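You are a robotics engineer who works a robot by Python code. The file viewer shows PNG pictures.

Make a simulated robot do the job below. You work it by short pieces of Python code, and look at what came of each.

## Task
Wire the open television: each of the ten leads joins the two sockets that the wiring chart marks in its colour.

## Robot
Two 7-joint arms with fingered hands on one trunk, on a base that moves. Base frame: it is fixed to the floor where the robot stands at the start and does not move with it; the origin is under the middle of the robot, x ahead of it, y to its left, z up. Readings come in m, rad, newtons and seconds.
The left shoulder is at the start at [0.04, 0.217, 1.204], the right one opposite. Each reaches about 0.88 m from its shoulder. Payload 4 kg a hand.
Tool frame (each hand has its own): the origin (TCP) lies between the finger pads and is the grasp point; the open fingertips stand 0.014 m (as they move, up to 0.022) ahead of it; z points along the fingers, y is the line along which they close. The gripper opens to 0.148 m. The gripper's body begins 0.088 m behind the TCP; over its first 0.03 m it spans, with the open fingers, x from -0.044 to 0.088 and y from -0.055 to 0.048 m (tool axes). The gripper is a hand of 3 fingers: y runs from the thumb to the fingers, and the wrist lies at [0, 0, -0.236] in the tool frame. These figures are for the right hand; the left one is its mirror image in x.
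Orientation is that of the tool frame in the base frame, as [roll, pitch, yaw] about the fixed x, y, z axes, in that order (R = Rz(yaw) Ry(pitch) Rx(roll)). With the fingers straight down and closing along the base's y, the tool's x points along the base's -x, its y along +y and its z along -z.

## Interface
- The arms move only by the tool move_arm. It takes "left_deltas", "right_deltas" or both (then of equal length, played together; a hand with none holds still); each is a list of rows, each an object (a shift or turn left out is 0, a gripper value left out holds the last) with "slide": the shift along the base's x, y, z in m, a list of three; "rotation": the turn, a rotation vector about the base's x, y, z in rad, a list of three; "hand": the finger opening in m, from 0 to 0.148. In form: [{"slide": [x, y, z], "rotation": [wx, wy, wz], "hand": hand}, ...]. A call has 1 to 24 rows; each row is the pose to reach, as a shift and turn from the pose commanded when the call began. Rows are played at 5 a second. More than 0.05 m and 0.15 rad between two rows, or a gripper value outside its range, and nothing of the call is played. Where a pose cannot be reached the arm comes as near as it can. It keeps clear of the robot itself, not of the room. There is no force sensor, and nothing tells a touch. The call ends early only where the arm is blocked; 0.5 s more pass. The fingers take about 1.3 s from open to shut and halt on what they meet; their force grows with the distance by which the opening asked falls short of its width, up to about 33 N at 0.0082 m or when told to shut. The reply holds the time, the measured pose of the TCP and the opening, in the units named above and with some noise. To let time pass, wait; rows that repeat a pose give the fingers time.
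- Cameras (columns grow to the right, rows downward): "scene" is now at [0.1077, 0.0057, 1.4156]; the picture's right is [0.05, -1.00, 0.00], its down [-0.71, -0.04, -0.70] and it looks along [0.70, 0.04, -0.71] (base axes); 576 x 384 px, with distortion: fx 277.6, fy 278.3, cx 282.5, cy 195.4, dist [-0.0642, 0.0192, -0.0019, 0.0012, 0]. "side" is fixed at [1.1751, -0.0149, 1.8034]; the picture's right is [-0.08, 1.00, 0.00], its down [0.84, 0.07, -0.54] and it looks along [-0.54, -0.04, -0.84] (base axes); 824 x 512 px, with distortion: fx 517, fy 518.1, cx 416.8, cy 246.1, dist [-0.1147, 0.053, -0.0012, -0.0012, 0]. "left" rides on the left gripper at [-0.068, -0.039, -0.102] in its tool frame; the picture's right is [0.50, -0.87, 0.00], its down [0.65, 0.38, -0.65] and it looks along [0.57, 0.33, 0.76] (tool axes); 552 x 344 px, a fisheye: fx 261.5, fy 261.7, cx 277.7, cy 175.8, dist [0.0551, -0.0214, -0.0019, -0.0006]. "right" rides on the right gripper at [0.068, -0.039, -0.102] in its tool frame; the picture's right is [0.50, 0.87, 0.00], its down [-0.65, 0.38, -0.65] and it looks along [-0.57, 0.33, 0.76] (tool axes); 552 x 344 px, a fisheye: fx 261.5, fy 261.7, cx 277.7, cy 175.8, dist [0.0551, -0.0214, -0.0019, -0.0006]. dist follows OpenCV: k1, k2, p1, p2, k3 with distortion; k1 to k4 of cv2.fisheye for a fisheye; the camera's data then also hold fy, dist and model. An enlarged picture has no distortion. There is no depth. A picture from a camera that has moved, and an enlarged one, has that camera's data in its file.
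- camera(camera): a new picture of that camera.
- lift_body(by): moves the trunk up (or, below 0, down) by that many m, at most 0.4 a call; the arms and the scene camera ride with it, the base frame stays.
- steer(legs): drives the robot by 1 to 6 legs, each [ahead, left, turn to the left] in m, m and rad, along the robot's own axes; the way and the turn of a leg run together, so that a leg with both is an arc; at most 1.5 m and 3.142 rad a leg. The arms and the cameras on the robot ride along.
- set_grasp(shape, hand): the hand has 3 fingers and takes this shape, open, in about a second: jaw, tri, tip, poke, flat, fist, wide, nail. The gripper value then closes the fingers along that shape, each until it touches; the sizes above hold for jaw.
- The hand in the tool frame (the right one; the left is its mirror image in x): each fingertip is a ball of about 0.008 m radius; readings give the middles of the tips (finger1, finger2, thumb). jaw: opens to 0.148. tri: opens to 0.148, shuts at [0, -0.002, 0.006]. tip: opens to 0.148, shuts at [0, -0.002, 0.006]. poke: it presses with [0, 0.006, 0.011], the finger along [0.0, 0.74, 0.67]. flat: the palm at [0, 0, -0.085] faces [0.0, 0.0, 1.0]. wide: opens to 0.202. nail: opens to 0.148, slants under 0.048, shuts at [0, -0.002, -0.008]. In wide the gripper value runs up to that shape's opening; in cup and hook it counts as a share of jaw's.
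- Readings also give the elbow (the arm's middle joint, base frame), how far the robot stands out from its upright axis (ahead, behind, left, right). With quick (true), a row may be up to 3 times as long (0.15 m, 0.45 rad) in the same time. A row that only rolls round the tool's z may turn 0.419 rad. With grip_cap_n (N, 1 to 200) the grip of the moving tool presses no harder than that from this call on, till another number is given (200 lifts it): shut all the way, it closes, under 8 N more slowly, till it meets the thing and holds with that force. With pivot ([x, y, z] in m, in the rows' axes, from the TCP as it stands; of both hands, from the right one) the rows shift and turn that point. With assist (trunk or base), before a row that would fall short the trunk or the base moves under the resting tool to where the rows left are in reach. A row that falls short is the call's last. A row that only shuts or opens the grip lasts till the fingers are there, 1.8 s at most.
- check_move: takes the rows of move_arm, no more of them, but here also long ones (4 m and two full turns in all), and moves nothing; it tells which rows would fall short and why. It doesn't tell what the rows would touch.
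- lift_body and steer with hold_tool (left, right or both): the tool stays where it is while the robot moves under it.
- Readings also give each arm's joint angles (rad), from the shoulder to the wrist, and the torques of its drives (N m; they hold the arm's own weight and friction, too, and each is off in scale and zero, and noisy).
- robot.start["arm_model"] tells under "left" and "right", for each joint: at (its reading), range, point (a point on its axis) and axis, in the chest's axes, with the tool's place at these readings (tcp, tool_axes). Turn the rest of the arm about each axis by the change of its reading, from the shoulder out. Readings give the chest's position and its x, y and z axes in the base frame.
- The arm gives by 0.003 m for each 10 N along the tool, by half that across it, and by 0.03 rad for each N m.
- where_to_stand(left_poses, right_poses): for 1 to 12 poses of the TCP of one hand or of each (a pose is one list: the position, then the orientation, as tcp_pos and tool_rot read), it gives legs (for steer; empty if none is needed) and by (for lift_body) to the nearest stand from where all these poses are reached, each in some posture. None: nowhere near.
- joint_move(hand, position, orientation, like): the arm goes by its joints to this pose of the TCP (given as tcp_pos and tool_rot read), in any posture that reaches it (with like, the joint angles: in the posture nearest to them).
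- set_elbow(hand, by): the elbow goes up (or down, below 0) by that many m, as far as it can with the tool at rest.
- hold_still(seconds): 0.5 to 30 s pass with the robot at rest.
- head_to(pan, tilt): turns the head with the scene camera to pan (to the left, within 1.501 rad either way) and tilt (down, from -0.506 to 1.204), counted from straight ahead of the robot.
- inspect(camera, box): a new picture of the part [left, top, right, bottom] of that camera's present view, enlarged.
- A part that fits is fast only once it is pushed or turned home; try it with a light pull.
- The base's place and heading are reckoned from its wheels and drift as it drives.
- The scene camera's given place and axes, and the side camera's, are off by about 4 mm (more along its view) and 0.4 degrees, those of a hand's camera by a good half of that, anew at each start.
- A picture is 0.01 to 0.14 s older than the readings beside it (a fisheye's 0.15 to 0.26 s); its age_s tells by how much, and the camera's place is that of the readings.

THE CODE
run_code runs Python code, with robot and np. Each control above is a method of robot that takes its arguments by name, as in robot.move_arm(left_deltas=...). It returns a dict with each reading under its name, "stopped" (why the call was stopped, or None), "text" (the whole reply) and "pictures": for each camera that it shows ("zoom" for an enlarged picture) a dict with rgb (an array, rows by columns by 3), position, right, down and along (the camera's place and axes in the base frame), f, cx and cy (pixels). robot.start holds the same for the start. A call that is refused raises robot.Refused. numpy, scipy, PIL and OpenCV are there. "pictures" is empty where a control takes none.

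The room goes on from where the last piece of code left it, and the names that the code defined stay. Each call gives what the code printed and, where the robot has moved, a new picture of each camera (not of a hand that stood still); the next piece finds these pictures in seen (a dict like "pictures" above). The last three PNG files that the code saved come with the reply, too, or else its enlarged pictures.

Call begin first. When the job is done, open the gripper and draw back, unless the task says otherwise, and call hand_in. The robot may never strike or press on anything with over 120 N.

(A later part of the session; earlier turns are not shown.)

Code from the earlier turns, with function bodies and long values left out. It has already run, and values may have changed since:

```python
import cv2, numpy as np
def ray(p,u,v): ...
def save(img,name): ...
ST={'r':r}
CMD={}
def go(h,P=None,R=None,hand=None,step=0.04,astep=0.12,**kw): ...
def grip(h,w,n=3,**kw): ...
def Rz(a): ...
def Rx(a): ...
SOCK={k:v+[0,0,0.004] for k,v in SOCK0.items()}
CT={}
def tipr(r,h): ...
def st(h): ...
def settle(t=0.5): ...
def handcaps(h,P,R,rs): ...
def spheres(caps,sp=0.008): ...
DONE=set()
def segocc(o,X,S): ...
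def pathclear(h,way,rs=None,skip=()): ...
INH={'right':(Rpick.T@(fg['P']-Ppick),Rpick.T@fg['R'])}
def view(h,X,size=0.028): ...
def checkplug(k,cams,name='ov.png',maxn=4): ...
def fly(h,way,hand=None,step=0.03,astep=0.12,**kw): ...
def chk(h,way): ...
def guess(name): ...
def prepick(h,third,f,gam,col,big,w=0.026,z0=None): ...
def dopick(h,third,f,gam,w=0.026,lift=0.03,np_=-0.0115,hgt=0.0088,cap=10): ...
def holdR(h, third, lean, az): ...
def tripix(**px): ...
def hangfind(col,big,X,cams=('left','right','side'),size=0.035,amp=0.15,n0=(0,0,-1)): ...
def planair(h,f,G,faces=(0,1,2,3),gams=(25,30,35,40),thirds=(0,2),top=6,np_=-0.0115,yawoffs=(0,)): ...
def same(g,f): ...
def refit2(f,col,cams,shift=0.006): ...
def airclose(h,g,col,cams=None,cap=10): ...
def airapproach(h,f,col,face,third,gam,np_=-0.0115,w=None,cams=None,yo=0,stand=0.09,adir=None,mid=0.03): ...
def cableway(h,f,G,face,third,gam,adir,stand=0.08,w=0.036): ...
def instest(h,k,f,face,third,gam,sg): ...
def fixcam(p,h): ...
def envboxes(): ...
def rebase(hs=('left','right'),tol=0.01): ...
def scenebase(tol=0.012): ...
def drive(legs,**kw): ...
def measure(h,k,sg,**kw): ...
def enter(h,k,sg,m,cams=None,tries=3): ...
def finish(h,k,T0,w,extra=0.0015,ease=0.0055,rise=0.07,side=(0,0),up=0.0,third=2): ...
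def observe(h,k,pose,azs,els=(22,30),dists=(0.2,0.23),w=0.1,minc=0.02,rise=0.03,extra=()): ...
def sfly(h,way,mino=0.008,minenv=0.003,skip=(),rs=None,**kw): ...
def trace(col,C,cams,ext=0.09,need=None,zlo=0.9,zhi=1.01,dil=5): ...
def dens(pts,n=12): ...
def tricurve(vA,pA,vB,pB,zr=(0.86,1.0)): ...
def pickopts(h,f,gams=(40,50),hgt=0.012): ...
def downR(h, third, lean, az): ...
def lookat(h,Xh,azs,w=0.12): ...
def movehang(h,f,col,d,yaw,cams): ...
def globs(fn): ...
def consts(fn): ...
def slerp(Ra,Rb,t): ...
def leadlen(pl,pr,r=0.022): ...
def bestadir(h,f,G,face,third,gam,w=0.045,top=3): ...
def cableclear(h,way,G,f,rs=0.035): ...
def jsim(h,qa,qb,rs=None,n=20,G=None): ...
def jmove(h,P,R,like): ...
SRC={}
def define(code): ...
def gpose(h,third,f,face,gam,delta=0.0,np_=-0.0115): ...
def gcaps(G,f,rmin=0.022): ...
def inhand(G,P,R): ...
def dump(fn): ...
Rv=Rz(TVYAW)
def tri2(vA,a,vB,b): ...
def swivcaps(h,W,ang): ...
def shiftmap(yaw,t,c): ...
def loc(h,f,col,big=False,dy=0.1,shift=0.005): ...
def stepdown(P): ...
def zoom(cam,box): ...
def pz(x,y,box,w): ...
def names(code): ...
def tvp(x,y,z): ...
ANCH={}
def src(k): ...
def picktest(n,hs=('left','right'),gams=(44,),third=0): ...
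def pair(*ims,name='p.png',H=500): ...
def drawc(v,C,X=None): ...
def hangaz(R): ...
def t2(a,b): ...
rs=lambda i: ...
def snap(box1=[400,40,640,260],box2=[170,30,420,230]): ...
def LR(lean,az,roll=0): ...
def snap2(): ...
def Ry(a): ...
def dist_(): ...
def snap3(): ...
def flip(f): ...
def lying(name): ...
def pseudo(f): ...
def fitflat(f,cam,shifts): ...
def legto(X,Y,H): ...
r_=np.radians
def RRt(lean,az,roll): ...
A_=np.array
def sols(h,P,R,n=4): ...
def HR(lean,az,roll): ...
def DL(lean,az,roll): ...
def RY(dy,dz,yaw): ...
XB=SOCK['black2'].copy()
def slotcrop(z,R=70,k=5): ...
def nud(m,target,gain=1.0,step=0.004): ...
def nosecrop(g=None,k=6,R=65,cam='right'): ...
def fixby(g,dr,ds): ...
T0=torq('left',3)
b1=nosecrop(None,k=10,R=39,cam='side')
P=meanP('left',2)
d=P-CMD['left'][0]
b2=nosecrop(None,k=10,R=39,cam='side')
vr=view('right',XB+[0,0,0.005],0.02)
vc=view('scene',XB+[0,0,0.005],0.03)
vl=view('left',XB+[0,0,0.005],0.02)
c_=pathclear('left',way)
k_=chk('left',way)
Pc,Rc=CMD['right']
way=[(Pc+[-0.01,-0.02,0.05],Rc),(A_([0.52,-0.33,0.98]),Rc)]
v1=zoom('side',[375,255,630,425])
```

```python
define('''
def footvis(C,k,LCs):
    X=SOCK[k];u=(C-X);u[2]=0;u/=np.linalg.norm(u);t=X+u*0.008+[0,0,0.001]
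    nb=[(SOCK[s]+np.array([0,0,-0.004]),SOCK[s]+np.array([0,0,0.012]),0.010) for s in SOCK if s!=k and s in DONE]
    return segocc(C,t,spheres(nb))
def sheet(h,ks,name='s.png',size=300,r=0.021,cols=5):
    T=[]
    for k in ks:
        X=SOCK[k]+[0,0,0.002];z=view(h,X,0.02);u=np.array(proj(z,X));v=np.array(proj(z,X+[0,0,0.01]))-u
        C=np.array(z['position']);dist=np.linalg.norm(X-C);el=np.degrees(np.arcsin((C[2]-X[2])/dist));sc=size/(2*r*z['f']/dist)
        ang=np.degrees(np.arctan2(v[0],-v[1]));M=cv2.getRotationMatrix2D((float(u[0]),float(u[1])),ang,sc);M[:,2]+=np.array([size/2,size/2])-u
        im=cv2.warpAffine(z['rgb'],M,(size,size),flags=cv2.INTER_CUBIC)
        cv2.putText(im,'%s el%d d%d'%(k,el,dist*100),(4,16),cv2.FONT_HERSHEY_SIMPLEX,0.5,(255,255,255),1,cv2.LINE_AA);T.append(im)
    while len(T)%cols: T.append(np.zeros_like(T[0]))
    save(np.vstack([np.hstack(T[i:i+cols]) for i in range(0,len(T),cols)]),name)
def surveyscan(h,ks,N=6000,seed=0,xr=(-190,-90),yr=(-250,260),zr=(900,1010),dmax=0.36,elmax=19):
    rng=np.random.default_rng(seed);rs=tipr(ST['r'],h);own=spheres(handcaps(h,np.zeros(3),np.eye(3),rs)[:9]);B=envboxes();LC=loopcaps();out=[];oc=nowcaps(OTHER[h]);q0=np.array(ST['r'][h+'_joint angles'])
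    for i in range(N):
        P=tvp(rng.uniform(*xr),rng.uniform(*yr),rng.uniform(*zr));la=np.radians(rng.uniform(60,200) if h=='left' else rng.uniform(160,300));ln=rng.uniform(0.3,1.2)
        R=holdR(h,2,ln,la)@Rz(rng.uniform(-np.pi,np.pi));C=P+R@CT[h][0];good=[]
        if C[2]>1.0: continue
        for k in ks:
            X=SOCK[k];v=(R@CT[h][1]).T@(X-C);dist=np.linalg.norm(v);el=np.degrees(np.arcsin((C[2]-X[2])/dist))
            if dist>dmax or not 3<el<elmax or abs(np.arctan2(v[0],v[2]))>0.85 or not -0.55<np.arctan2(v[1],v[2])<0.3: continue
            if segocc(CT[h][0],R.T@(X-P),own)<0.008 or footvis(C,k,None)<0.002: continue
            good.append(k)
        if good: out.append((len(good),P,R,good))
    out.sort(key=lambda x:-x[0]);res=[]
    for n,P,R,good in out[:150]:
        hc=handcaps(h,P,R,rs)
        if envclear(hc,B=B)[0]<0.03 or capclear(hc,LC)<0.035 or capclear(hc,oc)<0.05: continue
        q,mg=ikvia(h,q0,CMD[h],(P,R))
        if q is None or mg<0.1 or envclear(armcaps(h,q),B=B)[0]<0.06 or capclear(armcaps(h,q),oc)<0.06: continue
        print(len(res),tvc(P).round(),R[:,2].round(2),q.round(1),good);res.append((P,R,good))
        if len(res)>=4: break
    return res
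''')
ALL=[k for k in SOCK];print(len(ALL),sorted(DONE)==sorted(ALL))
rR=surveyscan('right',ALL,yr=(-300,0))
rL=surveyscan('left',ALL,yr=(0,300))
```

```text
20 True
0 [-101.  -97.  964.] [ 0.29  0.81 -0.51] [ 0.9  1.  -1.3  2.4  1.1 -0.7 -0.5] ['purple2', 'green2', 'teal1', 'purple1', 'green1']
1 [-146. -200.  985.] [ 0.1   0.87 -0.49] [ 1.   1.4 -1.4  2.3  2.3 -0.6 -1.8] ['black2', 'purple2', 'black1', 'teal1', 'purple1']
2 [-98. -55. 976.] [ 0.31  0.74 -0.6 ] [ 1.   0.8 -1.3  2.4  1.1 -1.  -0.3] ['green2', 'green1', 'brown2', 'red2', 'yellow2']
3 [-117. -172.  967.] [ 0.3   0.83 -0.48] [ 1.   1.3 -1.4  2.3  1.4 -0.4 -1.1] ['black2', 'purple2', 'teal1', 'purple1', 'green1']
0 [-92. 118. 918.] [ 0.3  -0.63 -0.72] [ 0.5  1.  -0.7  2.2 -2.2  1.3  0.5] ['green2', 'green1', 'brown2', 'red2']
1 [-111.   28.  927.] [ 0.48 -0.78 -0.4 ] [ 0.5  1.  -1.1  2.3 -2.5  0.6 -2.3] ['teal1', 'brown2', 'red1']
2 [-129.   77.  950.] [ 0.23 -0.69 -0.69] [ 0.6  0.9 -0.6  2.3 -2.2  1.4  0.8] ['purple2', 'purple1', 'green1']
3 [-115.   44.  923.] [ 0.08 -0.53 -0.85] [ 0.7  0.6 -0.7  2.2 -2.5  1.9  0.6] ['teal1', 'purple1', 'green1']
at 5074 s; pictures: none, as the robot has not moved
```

```python
def infov(h):
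    P,R=CMD[h];C=P+R@CT[h][0];o=[];own=spheres(handcaps(h,np.zeros(3),np.eye(3),tipr(ST['r'],h))[:9])
    for k in ALL:
        v=(R@CT[h][1]).T@(SOCK[k]-C)
        if v[2]>0 and abs(np.arctan2(v[0],v[2]))<0.95 and -0.62<np.arctan2(v[1],v[2])<0.45 and segocc(CT[h][0],R.T@(SOCK[k]-P),own)>0.001: o.append(k)
    return o
def goto(h,P,R,lift=0.04):
    Pc,Rc=CMD[h];way=[(Pc+[0,0,lift],rotpath(Rc,R,0.15)),((Pc+P)/2+[-0.015,0,lift+0.01],rotpath(Rc,R,0.6)),(P+[0,0,lift*0.7],R),(P,R)]
    c_=pathclear(h,way);l_=lclear(h,way);k_=chk(h,way);print(c_,l_,k_)
    if c_['ik'] and k_.startswith('every') and c_['env'][0]>0.022 and c_['arm'][0]>0.04 and c_['other']>0.035 and l_>0.025:
        fly(h,way,step=0.018,astep=0.1);settle(0.8);st(h);return True
    return False
if goto('right',*rR[2][:2]):
    ks=infov('right');print(ks);sheet('right',ks)
```

```text
{'ik': True, 'env': (0.0519, 'table'), 'other': 0.2112, 'arm': (0.1408, 'chartbk'), 'q': array([ 1.05,  0.82, -1.31,  2.4 ,  1.09, -1.05, -0.3 ])} 0.048 every row is in reach
right tcp [0.5707, 0.0393, 0.9753] q [1.028, 0.82, -1.283, 2.426, 1.094, -1.084, -0.281] elbow [0.4732, -0.4127, 1.0765] w 0.0484 tips r [0.0345 0.0324 0.0332]
['purple2', 'green2', 'teal2', 'purple1', 'green1', 'brown2', 'brown1', 'red2', 'red1', 'yellow2', 'yellow1', 'orange1', 'blue2']
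at 5082 s; pictures: scene, right, side, s.png
```

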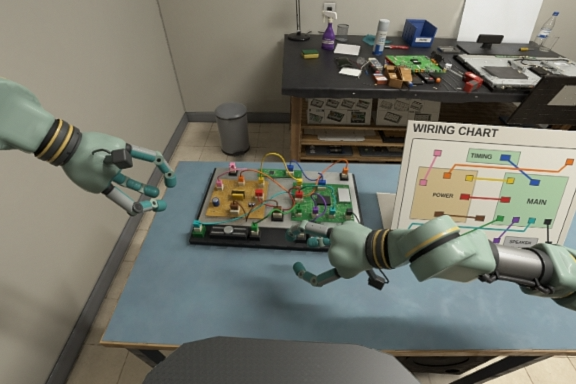

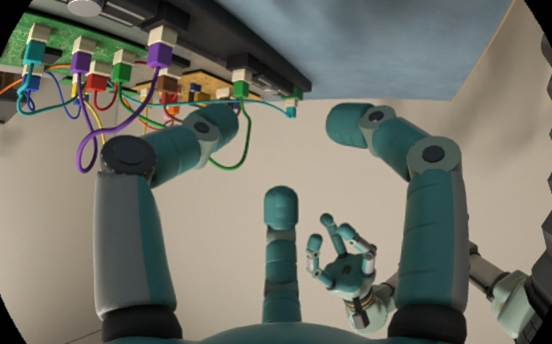

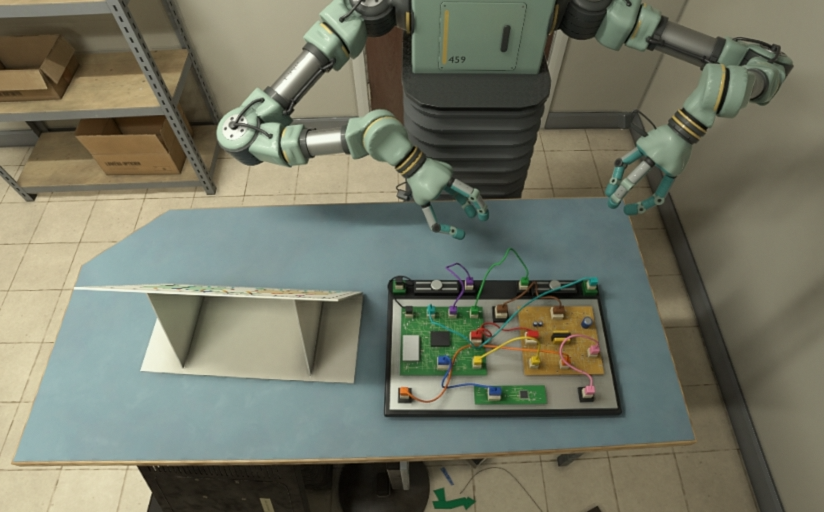

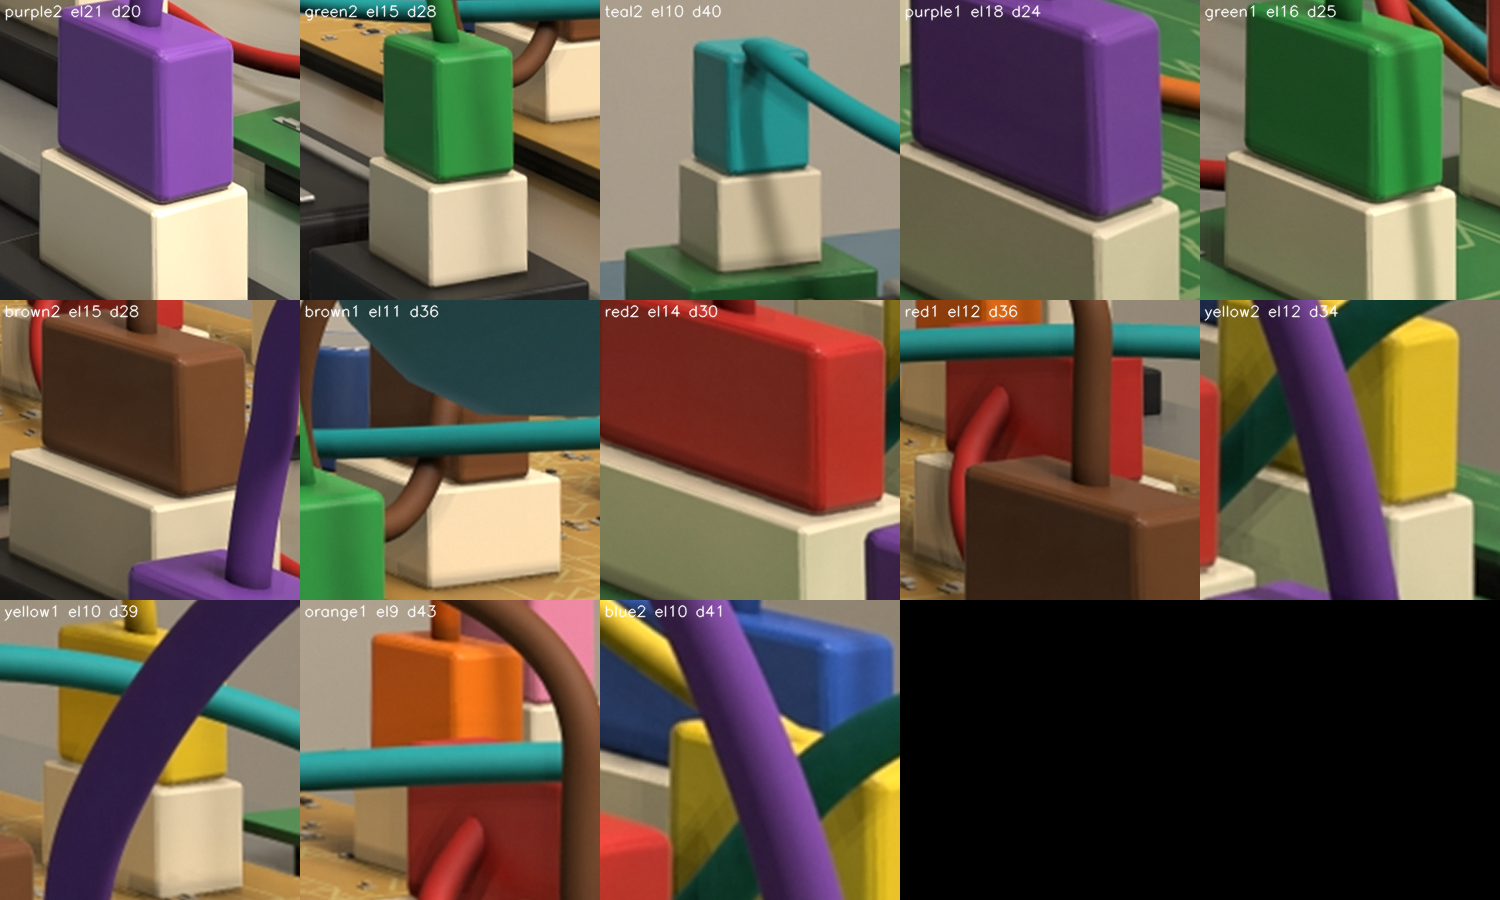

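```python
P,R=CMD['right']
if goto('right',P+Rv@A_([-0.01,-0.075,0.012]),Rz(r_(-14))@R,lift=0.015):
    ks=[k for k in infov('right') if k in ('black1','black2','teal1','blue1','blue2','orange2','red1','orange1','green1','pink2')];print(ks);sheet('right',ks,name='s1.png')
rL=surveyscan('left',['red1','orange1','pink1','pink2','blue2','brown1','yellow1'],N=12000,xr=(-120,120),yr=(150,330),zr=(915,1030),dmax=0.42,elmax=22)
```

```text
{'ik': False, 'env': (0.0835, 'plug_purple2'), 'other': 0.215, 'arm': (0.1525, 'table'), 'q': array([ 1.07,  0.85, -1.26,  2.48,  1.12, -1.16, -0.15])} 0.051 right hand would fall short: row 2, 3, 4 (row 2: joint 4 at its end (1 is at the shoulder); short by 0.026 m and 0.07 rad; the last pose is in reach with the trunk moved by 0.1 m; with assist the robot looks for a place from which the rows are in reach)
at 5082 s; pictures: scene, side
```

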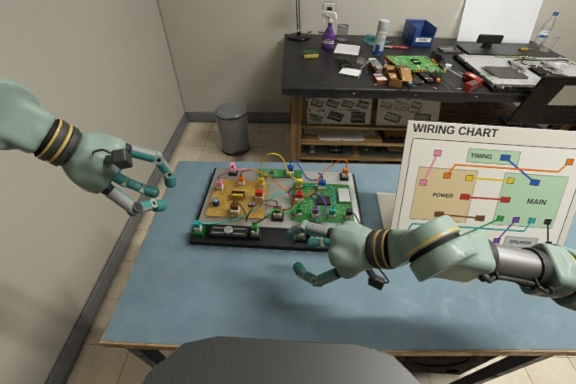

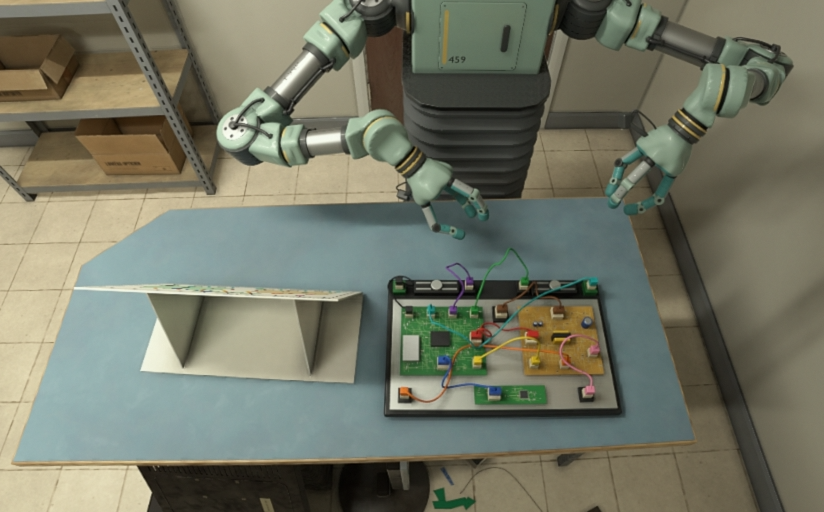

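```python
if goto('right',*rR[3][:2],lift=0.015):
    ks=[k for k in infov('right') if k in ('black1','black2','teal1','blue1','blue2','orange2','red1','orange1','green1','pink2')];print(ks);sheet('right',ks,name='s1.png')
s_=SRC['surveyscan'];s_=s_[s_.find('def surveyscan'):].replace('C[2]>1.0','C[2]>1.04').replace('out[:150]','out[:600]').replace("footvis(C,k,None)<0.002","footvis(C,k,None)<-0.001").replace("la=np.radians(rng.uniform(60,200) if h=='left'","la=np.radians(rng.uniform(70,230) if h=='left'")
define(s_)
rL=surveyscan('left',['red1','orange1','pink1','pink2','blue2','brown1','yellow1'],N=15000,xr=(-120,140),yr=(150,330),zr=(915,1030),dmax=0.42,elmax=24)
```

```text
{'ik': False, 'env': (0.0825, 'plug_purple2'), 'other': 0.2159, 'arm': (0.1528, 'table'), 'q': array([ 0.97,  1.07, -1.23,  2.48,  1.15, -0.8 , -0.5 ])} 0.05 every row is in reach
0 [ 50. 248. 962.] [ 0.8  -0.31 -0.52] [ 0.5  1.  -0.5  2.  -2.5  0.9  0.9] ['orange1', 'pink1', 'pink2', 'brown1', 'yellow1']
1 [-41. 227. 937.] [ 0.7  -0.29 -0.65] [ 0.8  1.3 -1.1  2.3 -2.8  0.9 -2.5] ['red1', 'orange1', 'brown1', 'yellow1']
2 [-51. 273. 949.] [ 0.76 -0.34 -0.55] [ 0.7  1.5 -1.1  2.3 -2.7  0.5 -2.8] ['red1', 'orange1', 'pink1', 'brown1']
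3 [-66. 211. 974.] [ 0.7  -0.44 -0.57] [ 0.7  1.4 -1.1  2.4 -2.6  0.7 -2.8] ['red1', 'orange1', 'brown1', 'yellow1']
at 5082 s; pictures: scene, side
```

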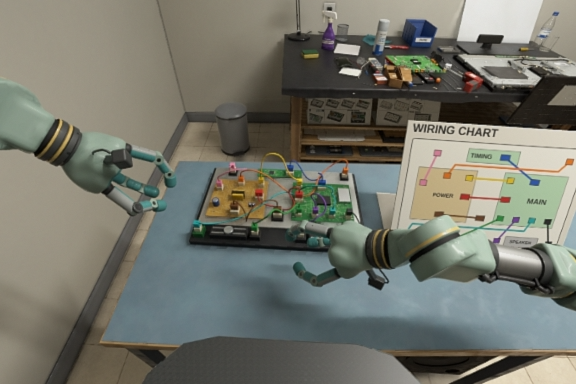

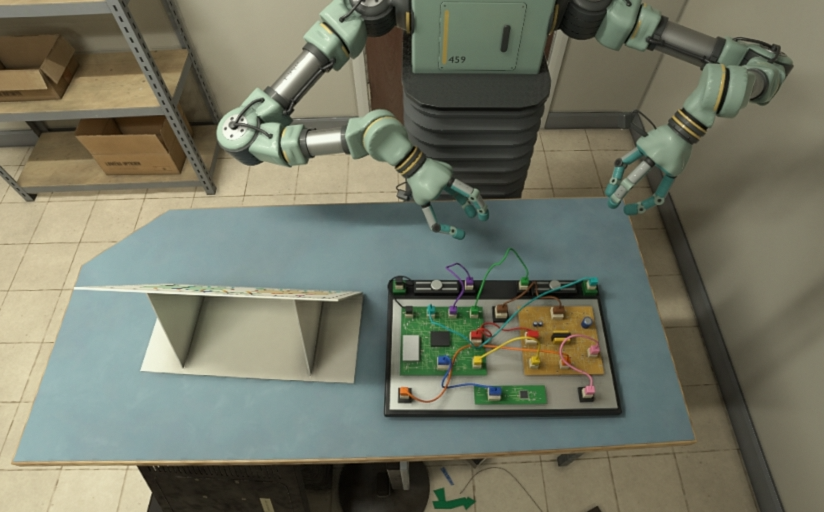

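```python
print([b[0] for b in envboxes() if 'wall' in b[0] or 'table' in b[0]])
sv=seen['side']
for px in ((634,140),(700,275),(780,440)):
    r=ray(sv,*px);o=np.array(sv['position']);d=r[1] if isinstance(r,tuple) else r;print((o-d*o[2]/d[2]).round(3))
P,R=rR[3][:2];P=P+A_([0.012,0,0.005]);way=[((CMD['right'][0]+P)/2+[0.012,0,0],rotpath(CMD['right'][1],R,0.5)),(P,R)]
c_=pathclear('right',way);l_=lclear('right',way);k_=chk('right',way);print(c_,l_,k_)
if k_.startswith('every') and c_['env'][0]>0.03 and c_['arm'][0]>0.04 and l_>0.025:
    fly('right',way,step=0.015,astep=0.1);settle(0.8);st('right')
    ks=[k for k in infov('right') if k in ('black1','black2','teal1','blue1','blue2','orange2','red1','orange1','green1','pink2')];print(ks);sheet('right',ks,name='s1.png')
```

```text
['table']
[-0.69   0.905  0.   ]
[0.061 1.071 0.   ]
[0.717 1.227 0.   ]
{'ik': True, 'env': (0.0647, 'plug_black2'), 'other': 0.2382, 'arm': (0.1512, 'table'), 'q': array([ 0.96,  1.25, -1.35,  2.32,  1.47, -0.43, -1.12])} 0.05 every row is in reach
right tcp [0.575, -0.079, 0.9716] q [0.962, 1.264, -1.349, 2.327, 1.478, -0.417, -1.141] elbow [0.3668, -0.5163, 1.1314] w 0.0484 tips r [0.0345 0.0324 0.0332]
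['black2', 'black1', 'teal1', 'green1', 'red1', 'blue1', 'orange1', 'orange2', 'blue2', 'pink2']
at 5086 s; pictures: scene, right, side, s1.png
```

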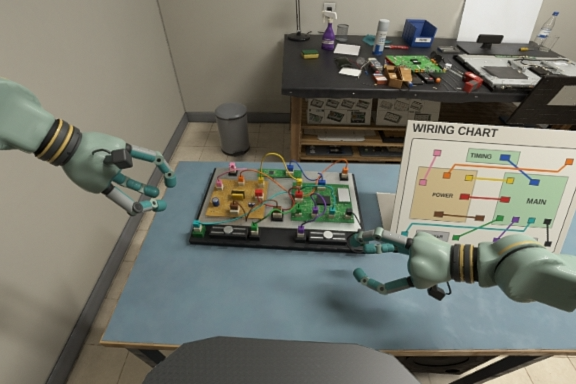

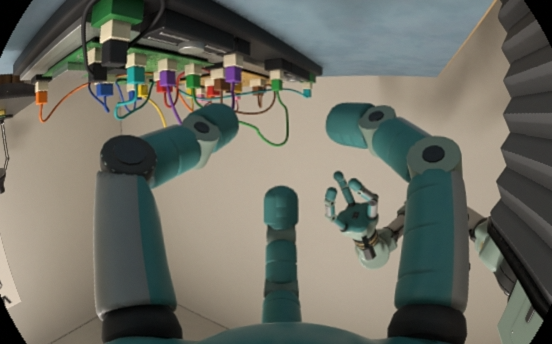

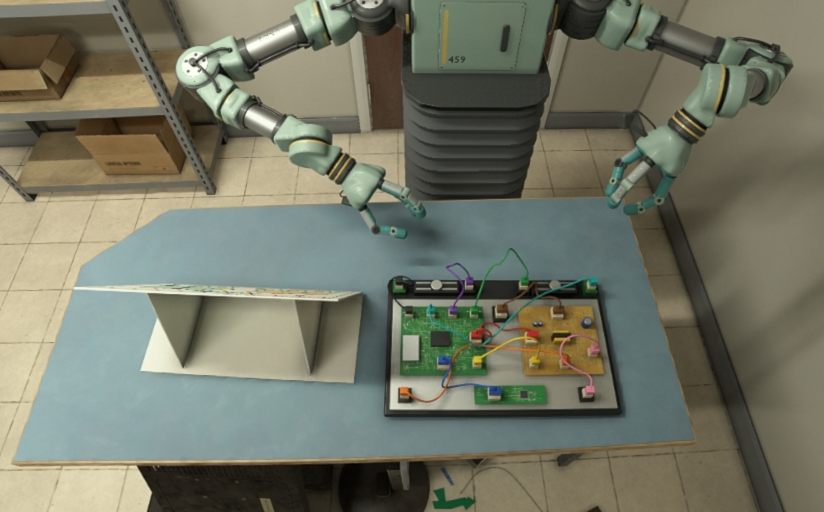

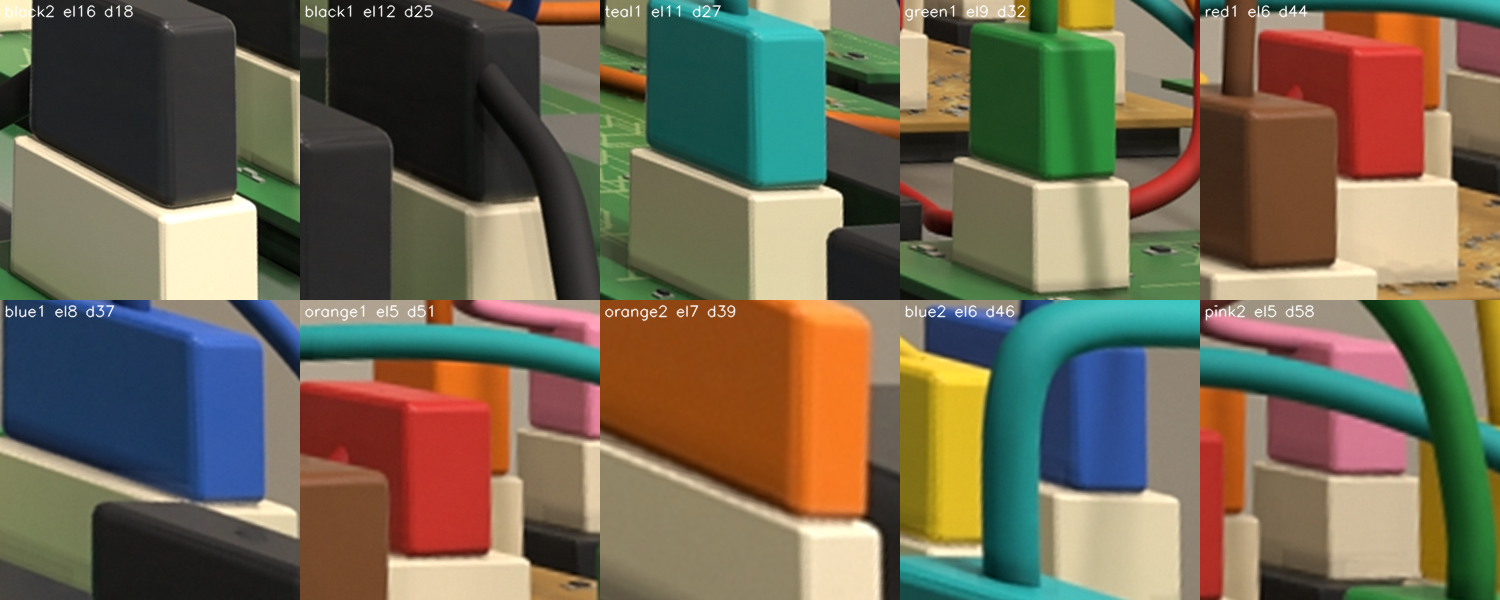

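```python
for i in (2,1,3):
    P,R=rL[i][:2];way=[((CMD['left'][0]+P)/2+[0.01,0.01,0.01],rotpath(CMD['left'][1],R,0.5)),(P,R)]
    c_=pathclear('left',way);l_=lclear('left',way);k_=chk('left',way);print(c_,l_,k_)
    if k_.startswith('every') and c_['env'][0]>0.028 and c_['arm'][0]>0.04 and l_>0.025:
        fly('left',way,step=0.015,astep=0.1);settle(0.8);st('left')
        ks=[k for k in ('pink1','pink2','orange1','red1','brown1','yellow1','teal2','blue2') if k in infov('left')];print(ks);sheet('left',ks,name='s2.png',cols=4);break
```

```text
{'ik': True, 'env': (0.0628, 'table'), 'other': 0.3445, 'arm': (0.175, 'table'), 'q': array([ 0.72,  1.47, -1.17,  2.27, -2.74,  0.48, -2.82])} 0.079 every row is in reach
left tcp [0.5927, 0.3695, 0.9484] q [0.632, 1.475, -1.079, 2.281, -2.761, 0.489, -2.812] elbow [0.2, 0.6106, 1.1653] w 0.0303 tips r [0.0217 0.023  0.023 ]
['pink1', 'pink2', 'orange1', 'red1', 'brown1', 'yellow1', 'teal2', 'blue2']
at 5092 s; pictures: scene, left, side, s2.png
```

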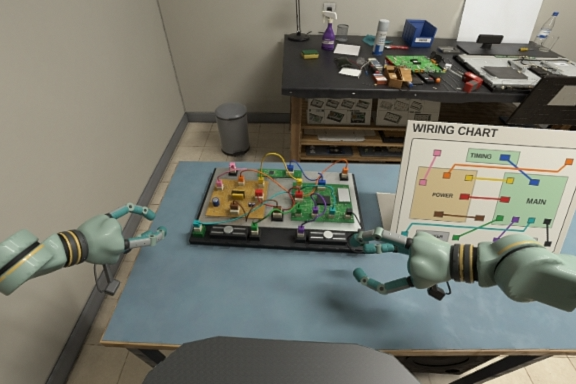

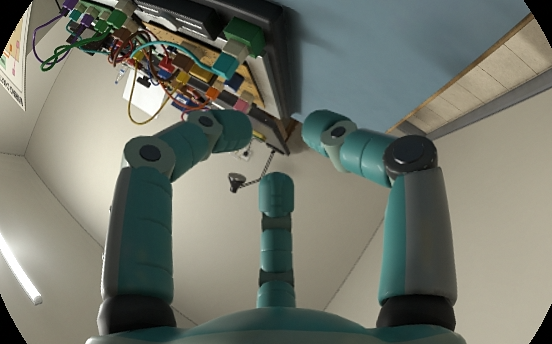

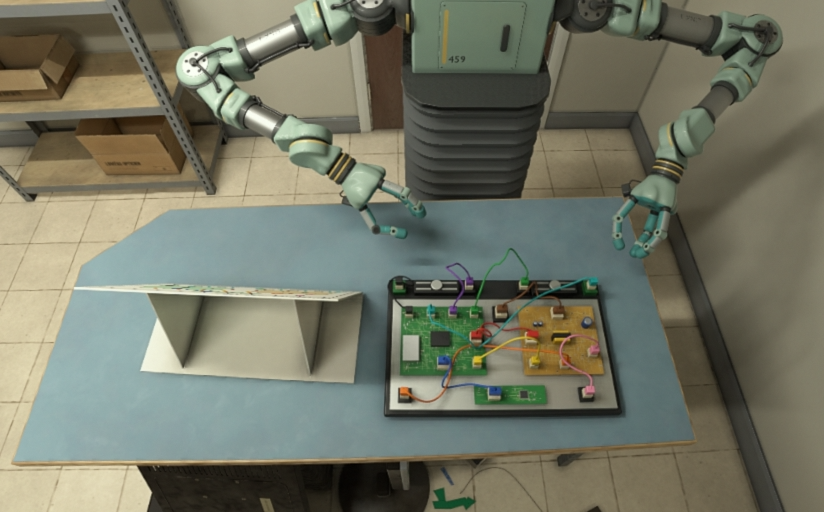

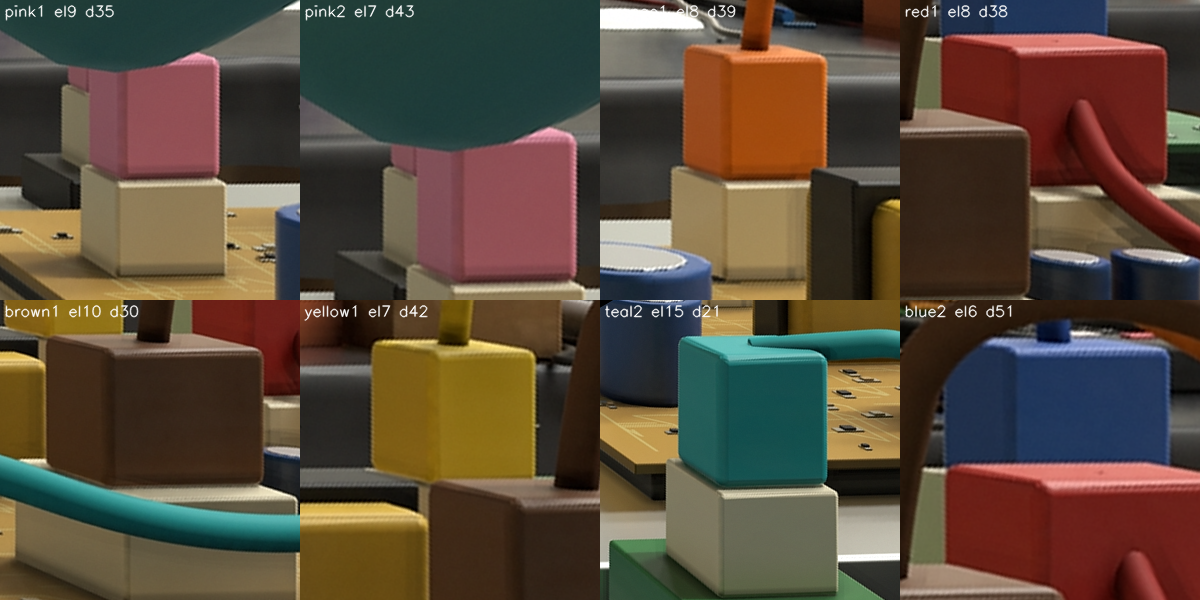

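```python
for h,way in (('left',[(A_([0.59,0.38,1.03]),CMD['left'][1]),(A_([0.54,0.42,1.08]),DL(30,125,110))]),
              ('right',[(A_([0.58,-0.09,1.04]),rotpath(CMD['right'][1],HR(35,-100,-40),0.4)),(A_([0.58,-0.22,1.14]),HR(35,-100,-40)),(A_([0.52,-0.42,1.20]),HR(25,-100,-40))])):
    c_=pathclear(h,way);l_=lclear(h,way);k_=chk(h,way);print(h,c_,l_,k_)
    if k_.startswith('every') and c_['env'][0]>0.04 and c_['arm'][0]>0.04 and l_>0.025:
        fly(h,way,step=0.018,astep=0.1);grip(h,0.1,n=2);settle(0.6);st(h)
v1=zoom('scene',[380,105,576,270]);v2=zoom('scene',[180,135,380,265])
save(v1['rgb'],'a.png');save(v2['rgb'],'b.png')
```

```text
left {'ik': False, 'env': (0.086, 'plug_teal2'), 'other': 0.3789, 'arm': (0.2012, 'table'), 'q': array([ 1.11,  1.54, -1.41,  2.32, -2.5 ,  0.53, -2.97])} 0.086 left hand would fall short: row 1, 2, 3 (row 1: joint 7 at its end (1 is at the shoulder); short by 0.027 m and 0.0 rad; another posture of the arm reaches the last pose; with assist the robot looks for a place from which the rows are in reach)
right {'ik': False, 'env': (0.0822, 'plug_black2'), 'other': 0.3803, 'arm': (0.2126, 'chartbk'), 'q': array([ 2.55,  1.46, -2.08,  1.9 ,  2.83, -1.95, -0.82])} 0.109 right hand would fall short: row 3, 4 (row 3: joint 5 at its end (1 is at the shoulder); short by 0.009 m and 0.0 rad; another posture of the arm reaches the last pose; with assist the robot looks for a place from which the rows are in reach)
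at 5092 s; pictures: scene, side, a.png, b.png
```

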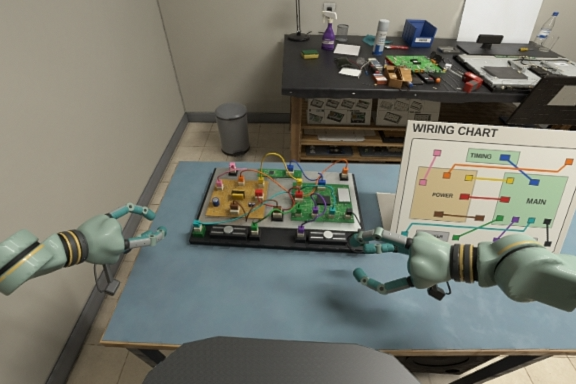

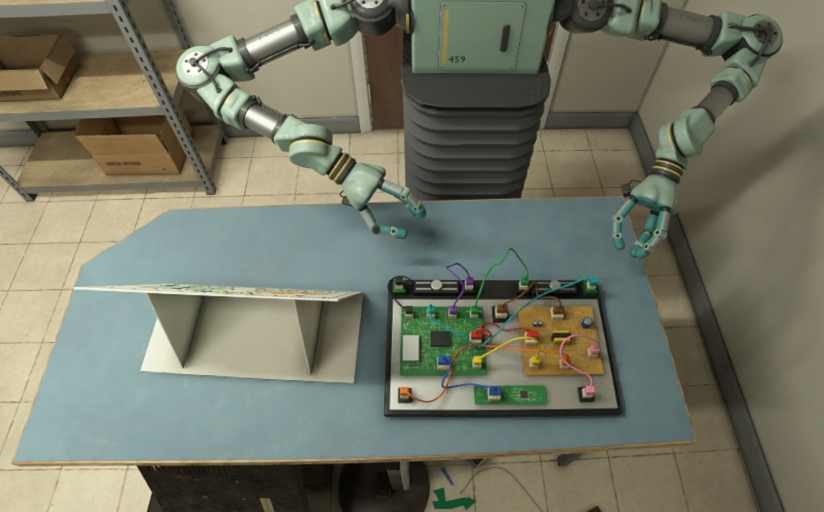

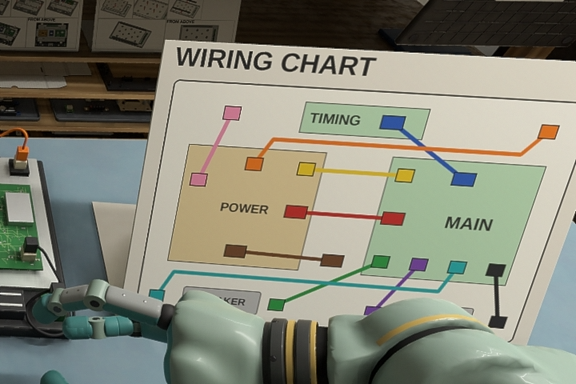

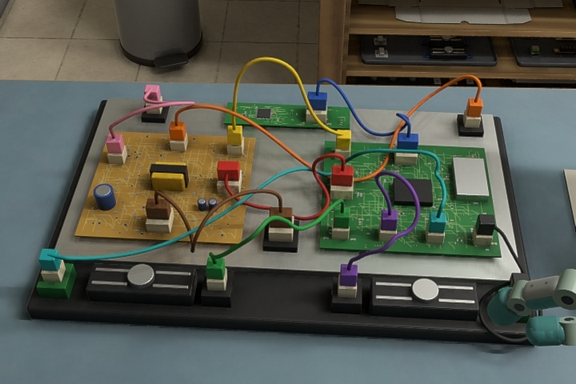

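```python
Pl,Rl=CMD['left'];Pr,Rr=CMD['right'];RL1=DL(35,125,110);RR1=HR(38,-125,0)
for h,way in (('left',[((Pl+A_([0.58,0.30,1.08]))/2+[0.01,0.01,0.01],rotpath(Rl,RL1,0.5)),(A_([0.58,0.32,1.12]),RL1)]),
              ('right',[(A_([0.60,-0.11,1.03]),rotpath(Rr,RR1,0.35)),(A_([0.62,-0.17,1.10]),rotpath(Rr,RR1,0.7)),(A_([0.63,-0.20,1.15]),RR1)])):
    c_=pathclear(h,way);l_=lclear(h,way);k_=chk(h,way);print(h,c_,l_,k_)
    if k_.startswith('every') and c_['env'][0]>0.04 and c_['arm'][0]>0.04 and l_>0.025:
        fly(h,way,step=0.018,astep=0.1);grip(h,0.08,n=2);settle(0.6);st(h)
```

```text
left {'ik': True, 'env': (0.0737, 'plug_teal2'), 'other': 0.3604, 'arm': (0.1987, 'table'), 'q': array([ 1.34,  1.2 , -0.91,  2.08, -1.83,  1.68, -2.58])} 0.083 every row is in reach
left tcp [0.5798, 0.319, 1.1209] q [1.326, 1.199, -0.867, 2.098, -1.841, 1.702, -2.562] elbow [0.3089, 0.5917, 1.1924] w 0.0797 tips r [0.0469 0.0476 0.0483]
right {'ik': True, 'env': (0.0752, 'plug_black2'), 'other': 0.3615, 'arm': (0.2001, 'table'), 'q': array([ 1.7 ,  1.28, -1.27,  2.12,  2.26, -1.48,  0.45])} 0.108 every row is in reach
right tcp [0.6294, -0.2007, 1.151] q [1.682, 1.292, -1.232, 2.131, 2.262, -1.494, 0.449] elbow [0.3763, -0.5192, 1.2311] w 0.0797 tips r [0.0477 0.0476 0.0485]
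at 5104 s; pictures: scene, right, left, side
```

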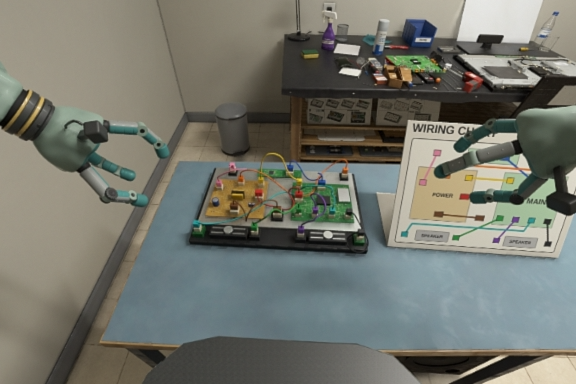

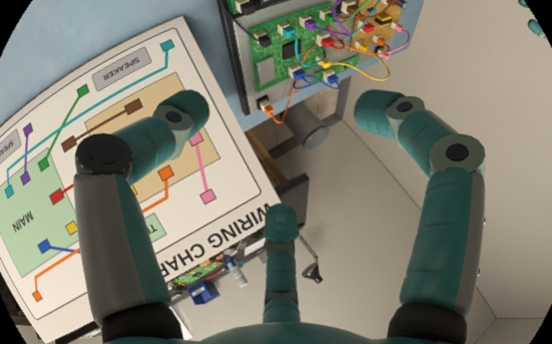

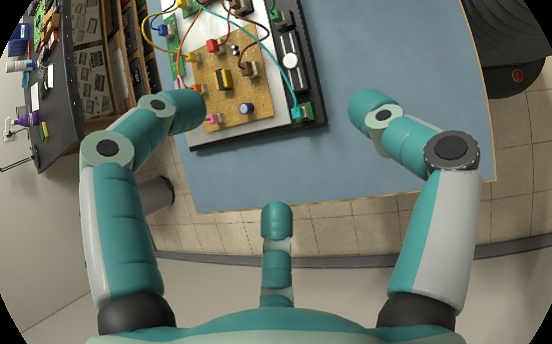

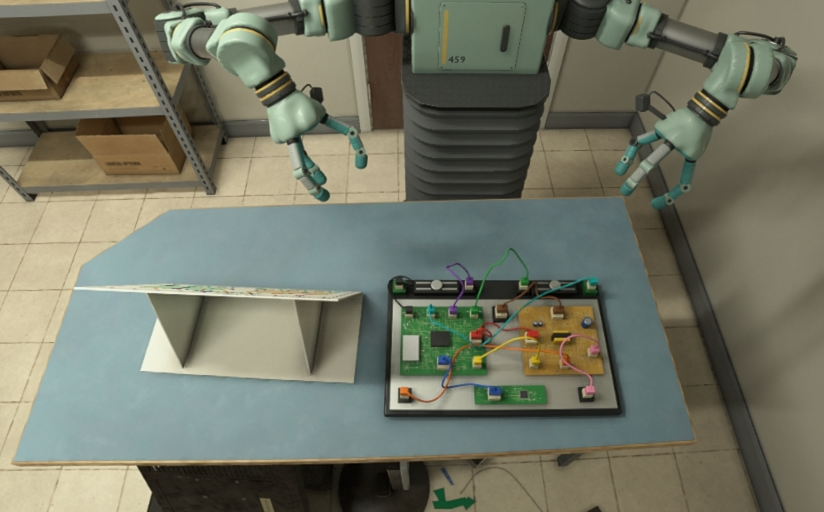

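```python
r=robot.steer(legs=[[-0.12,0,0]]);print(r['stopped'])
r=robot.hold_still(seconds=10)
now=robot.camera(camera='side')['pictures']['side']['rgb'];st0=robot.start['pictures']['side']['rgb']
save(np.vstack([st0[190:470],now[190:470]]),'cmp.png')
v=robot.inspect(camera='side',box=[375,240,630,425])['pictures']['zoom'];save(v['rgb'],'fin.png')
```

```text
None
at 5116 s; pictures: scene, right, left, side, cmp.png, fin.png
```

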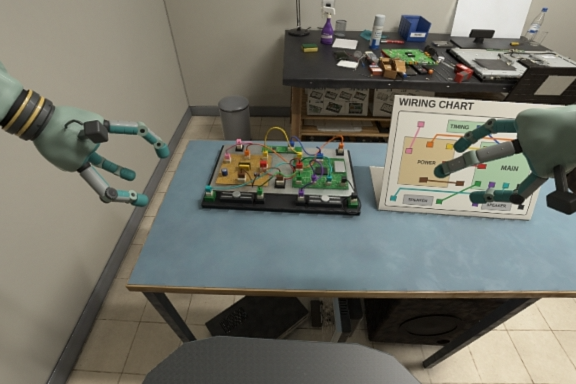

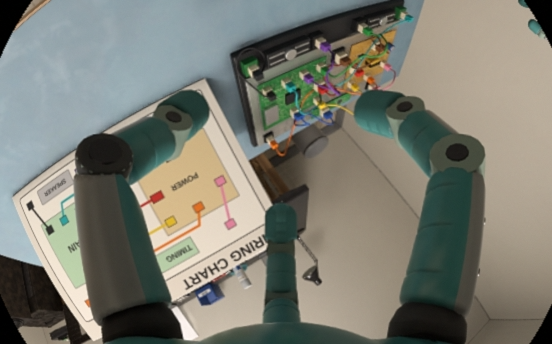

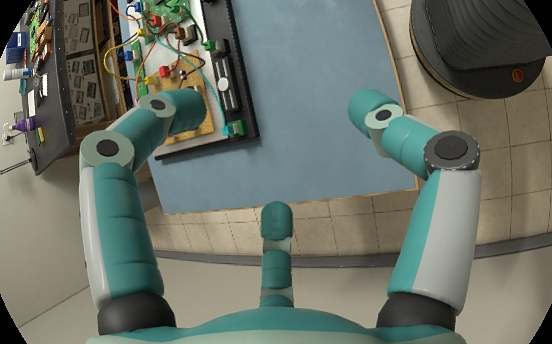

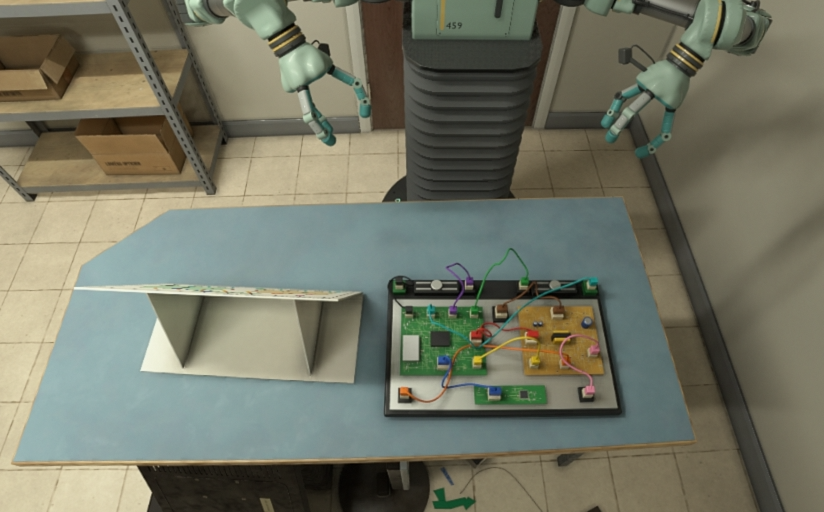

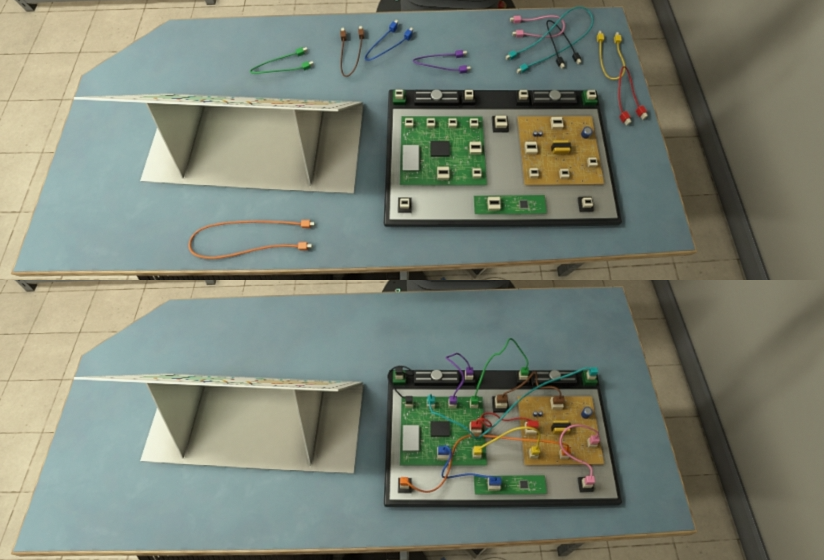

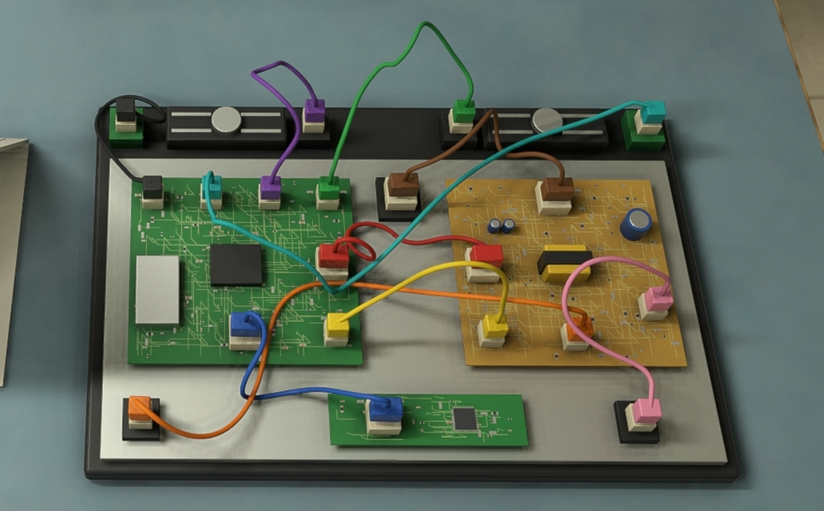

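Request:
hand_in()

```text
Handed in.
```

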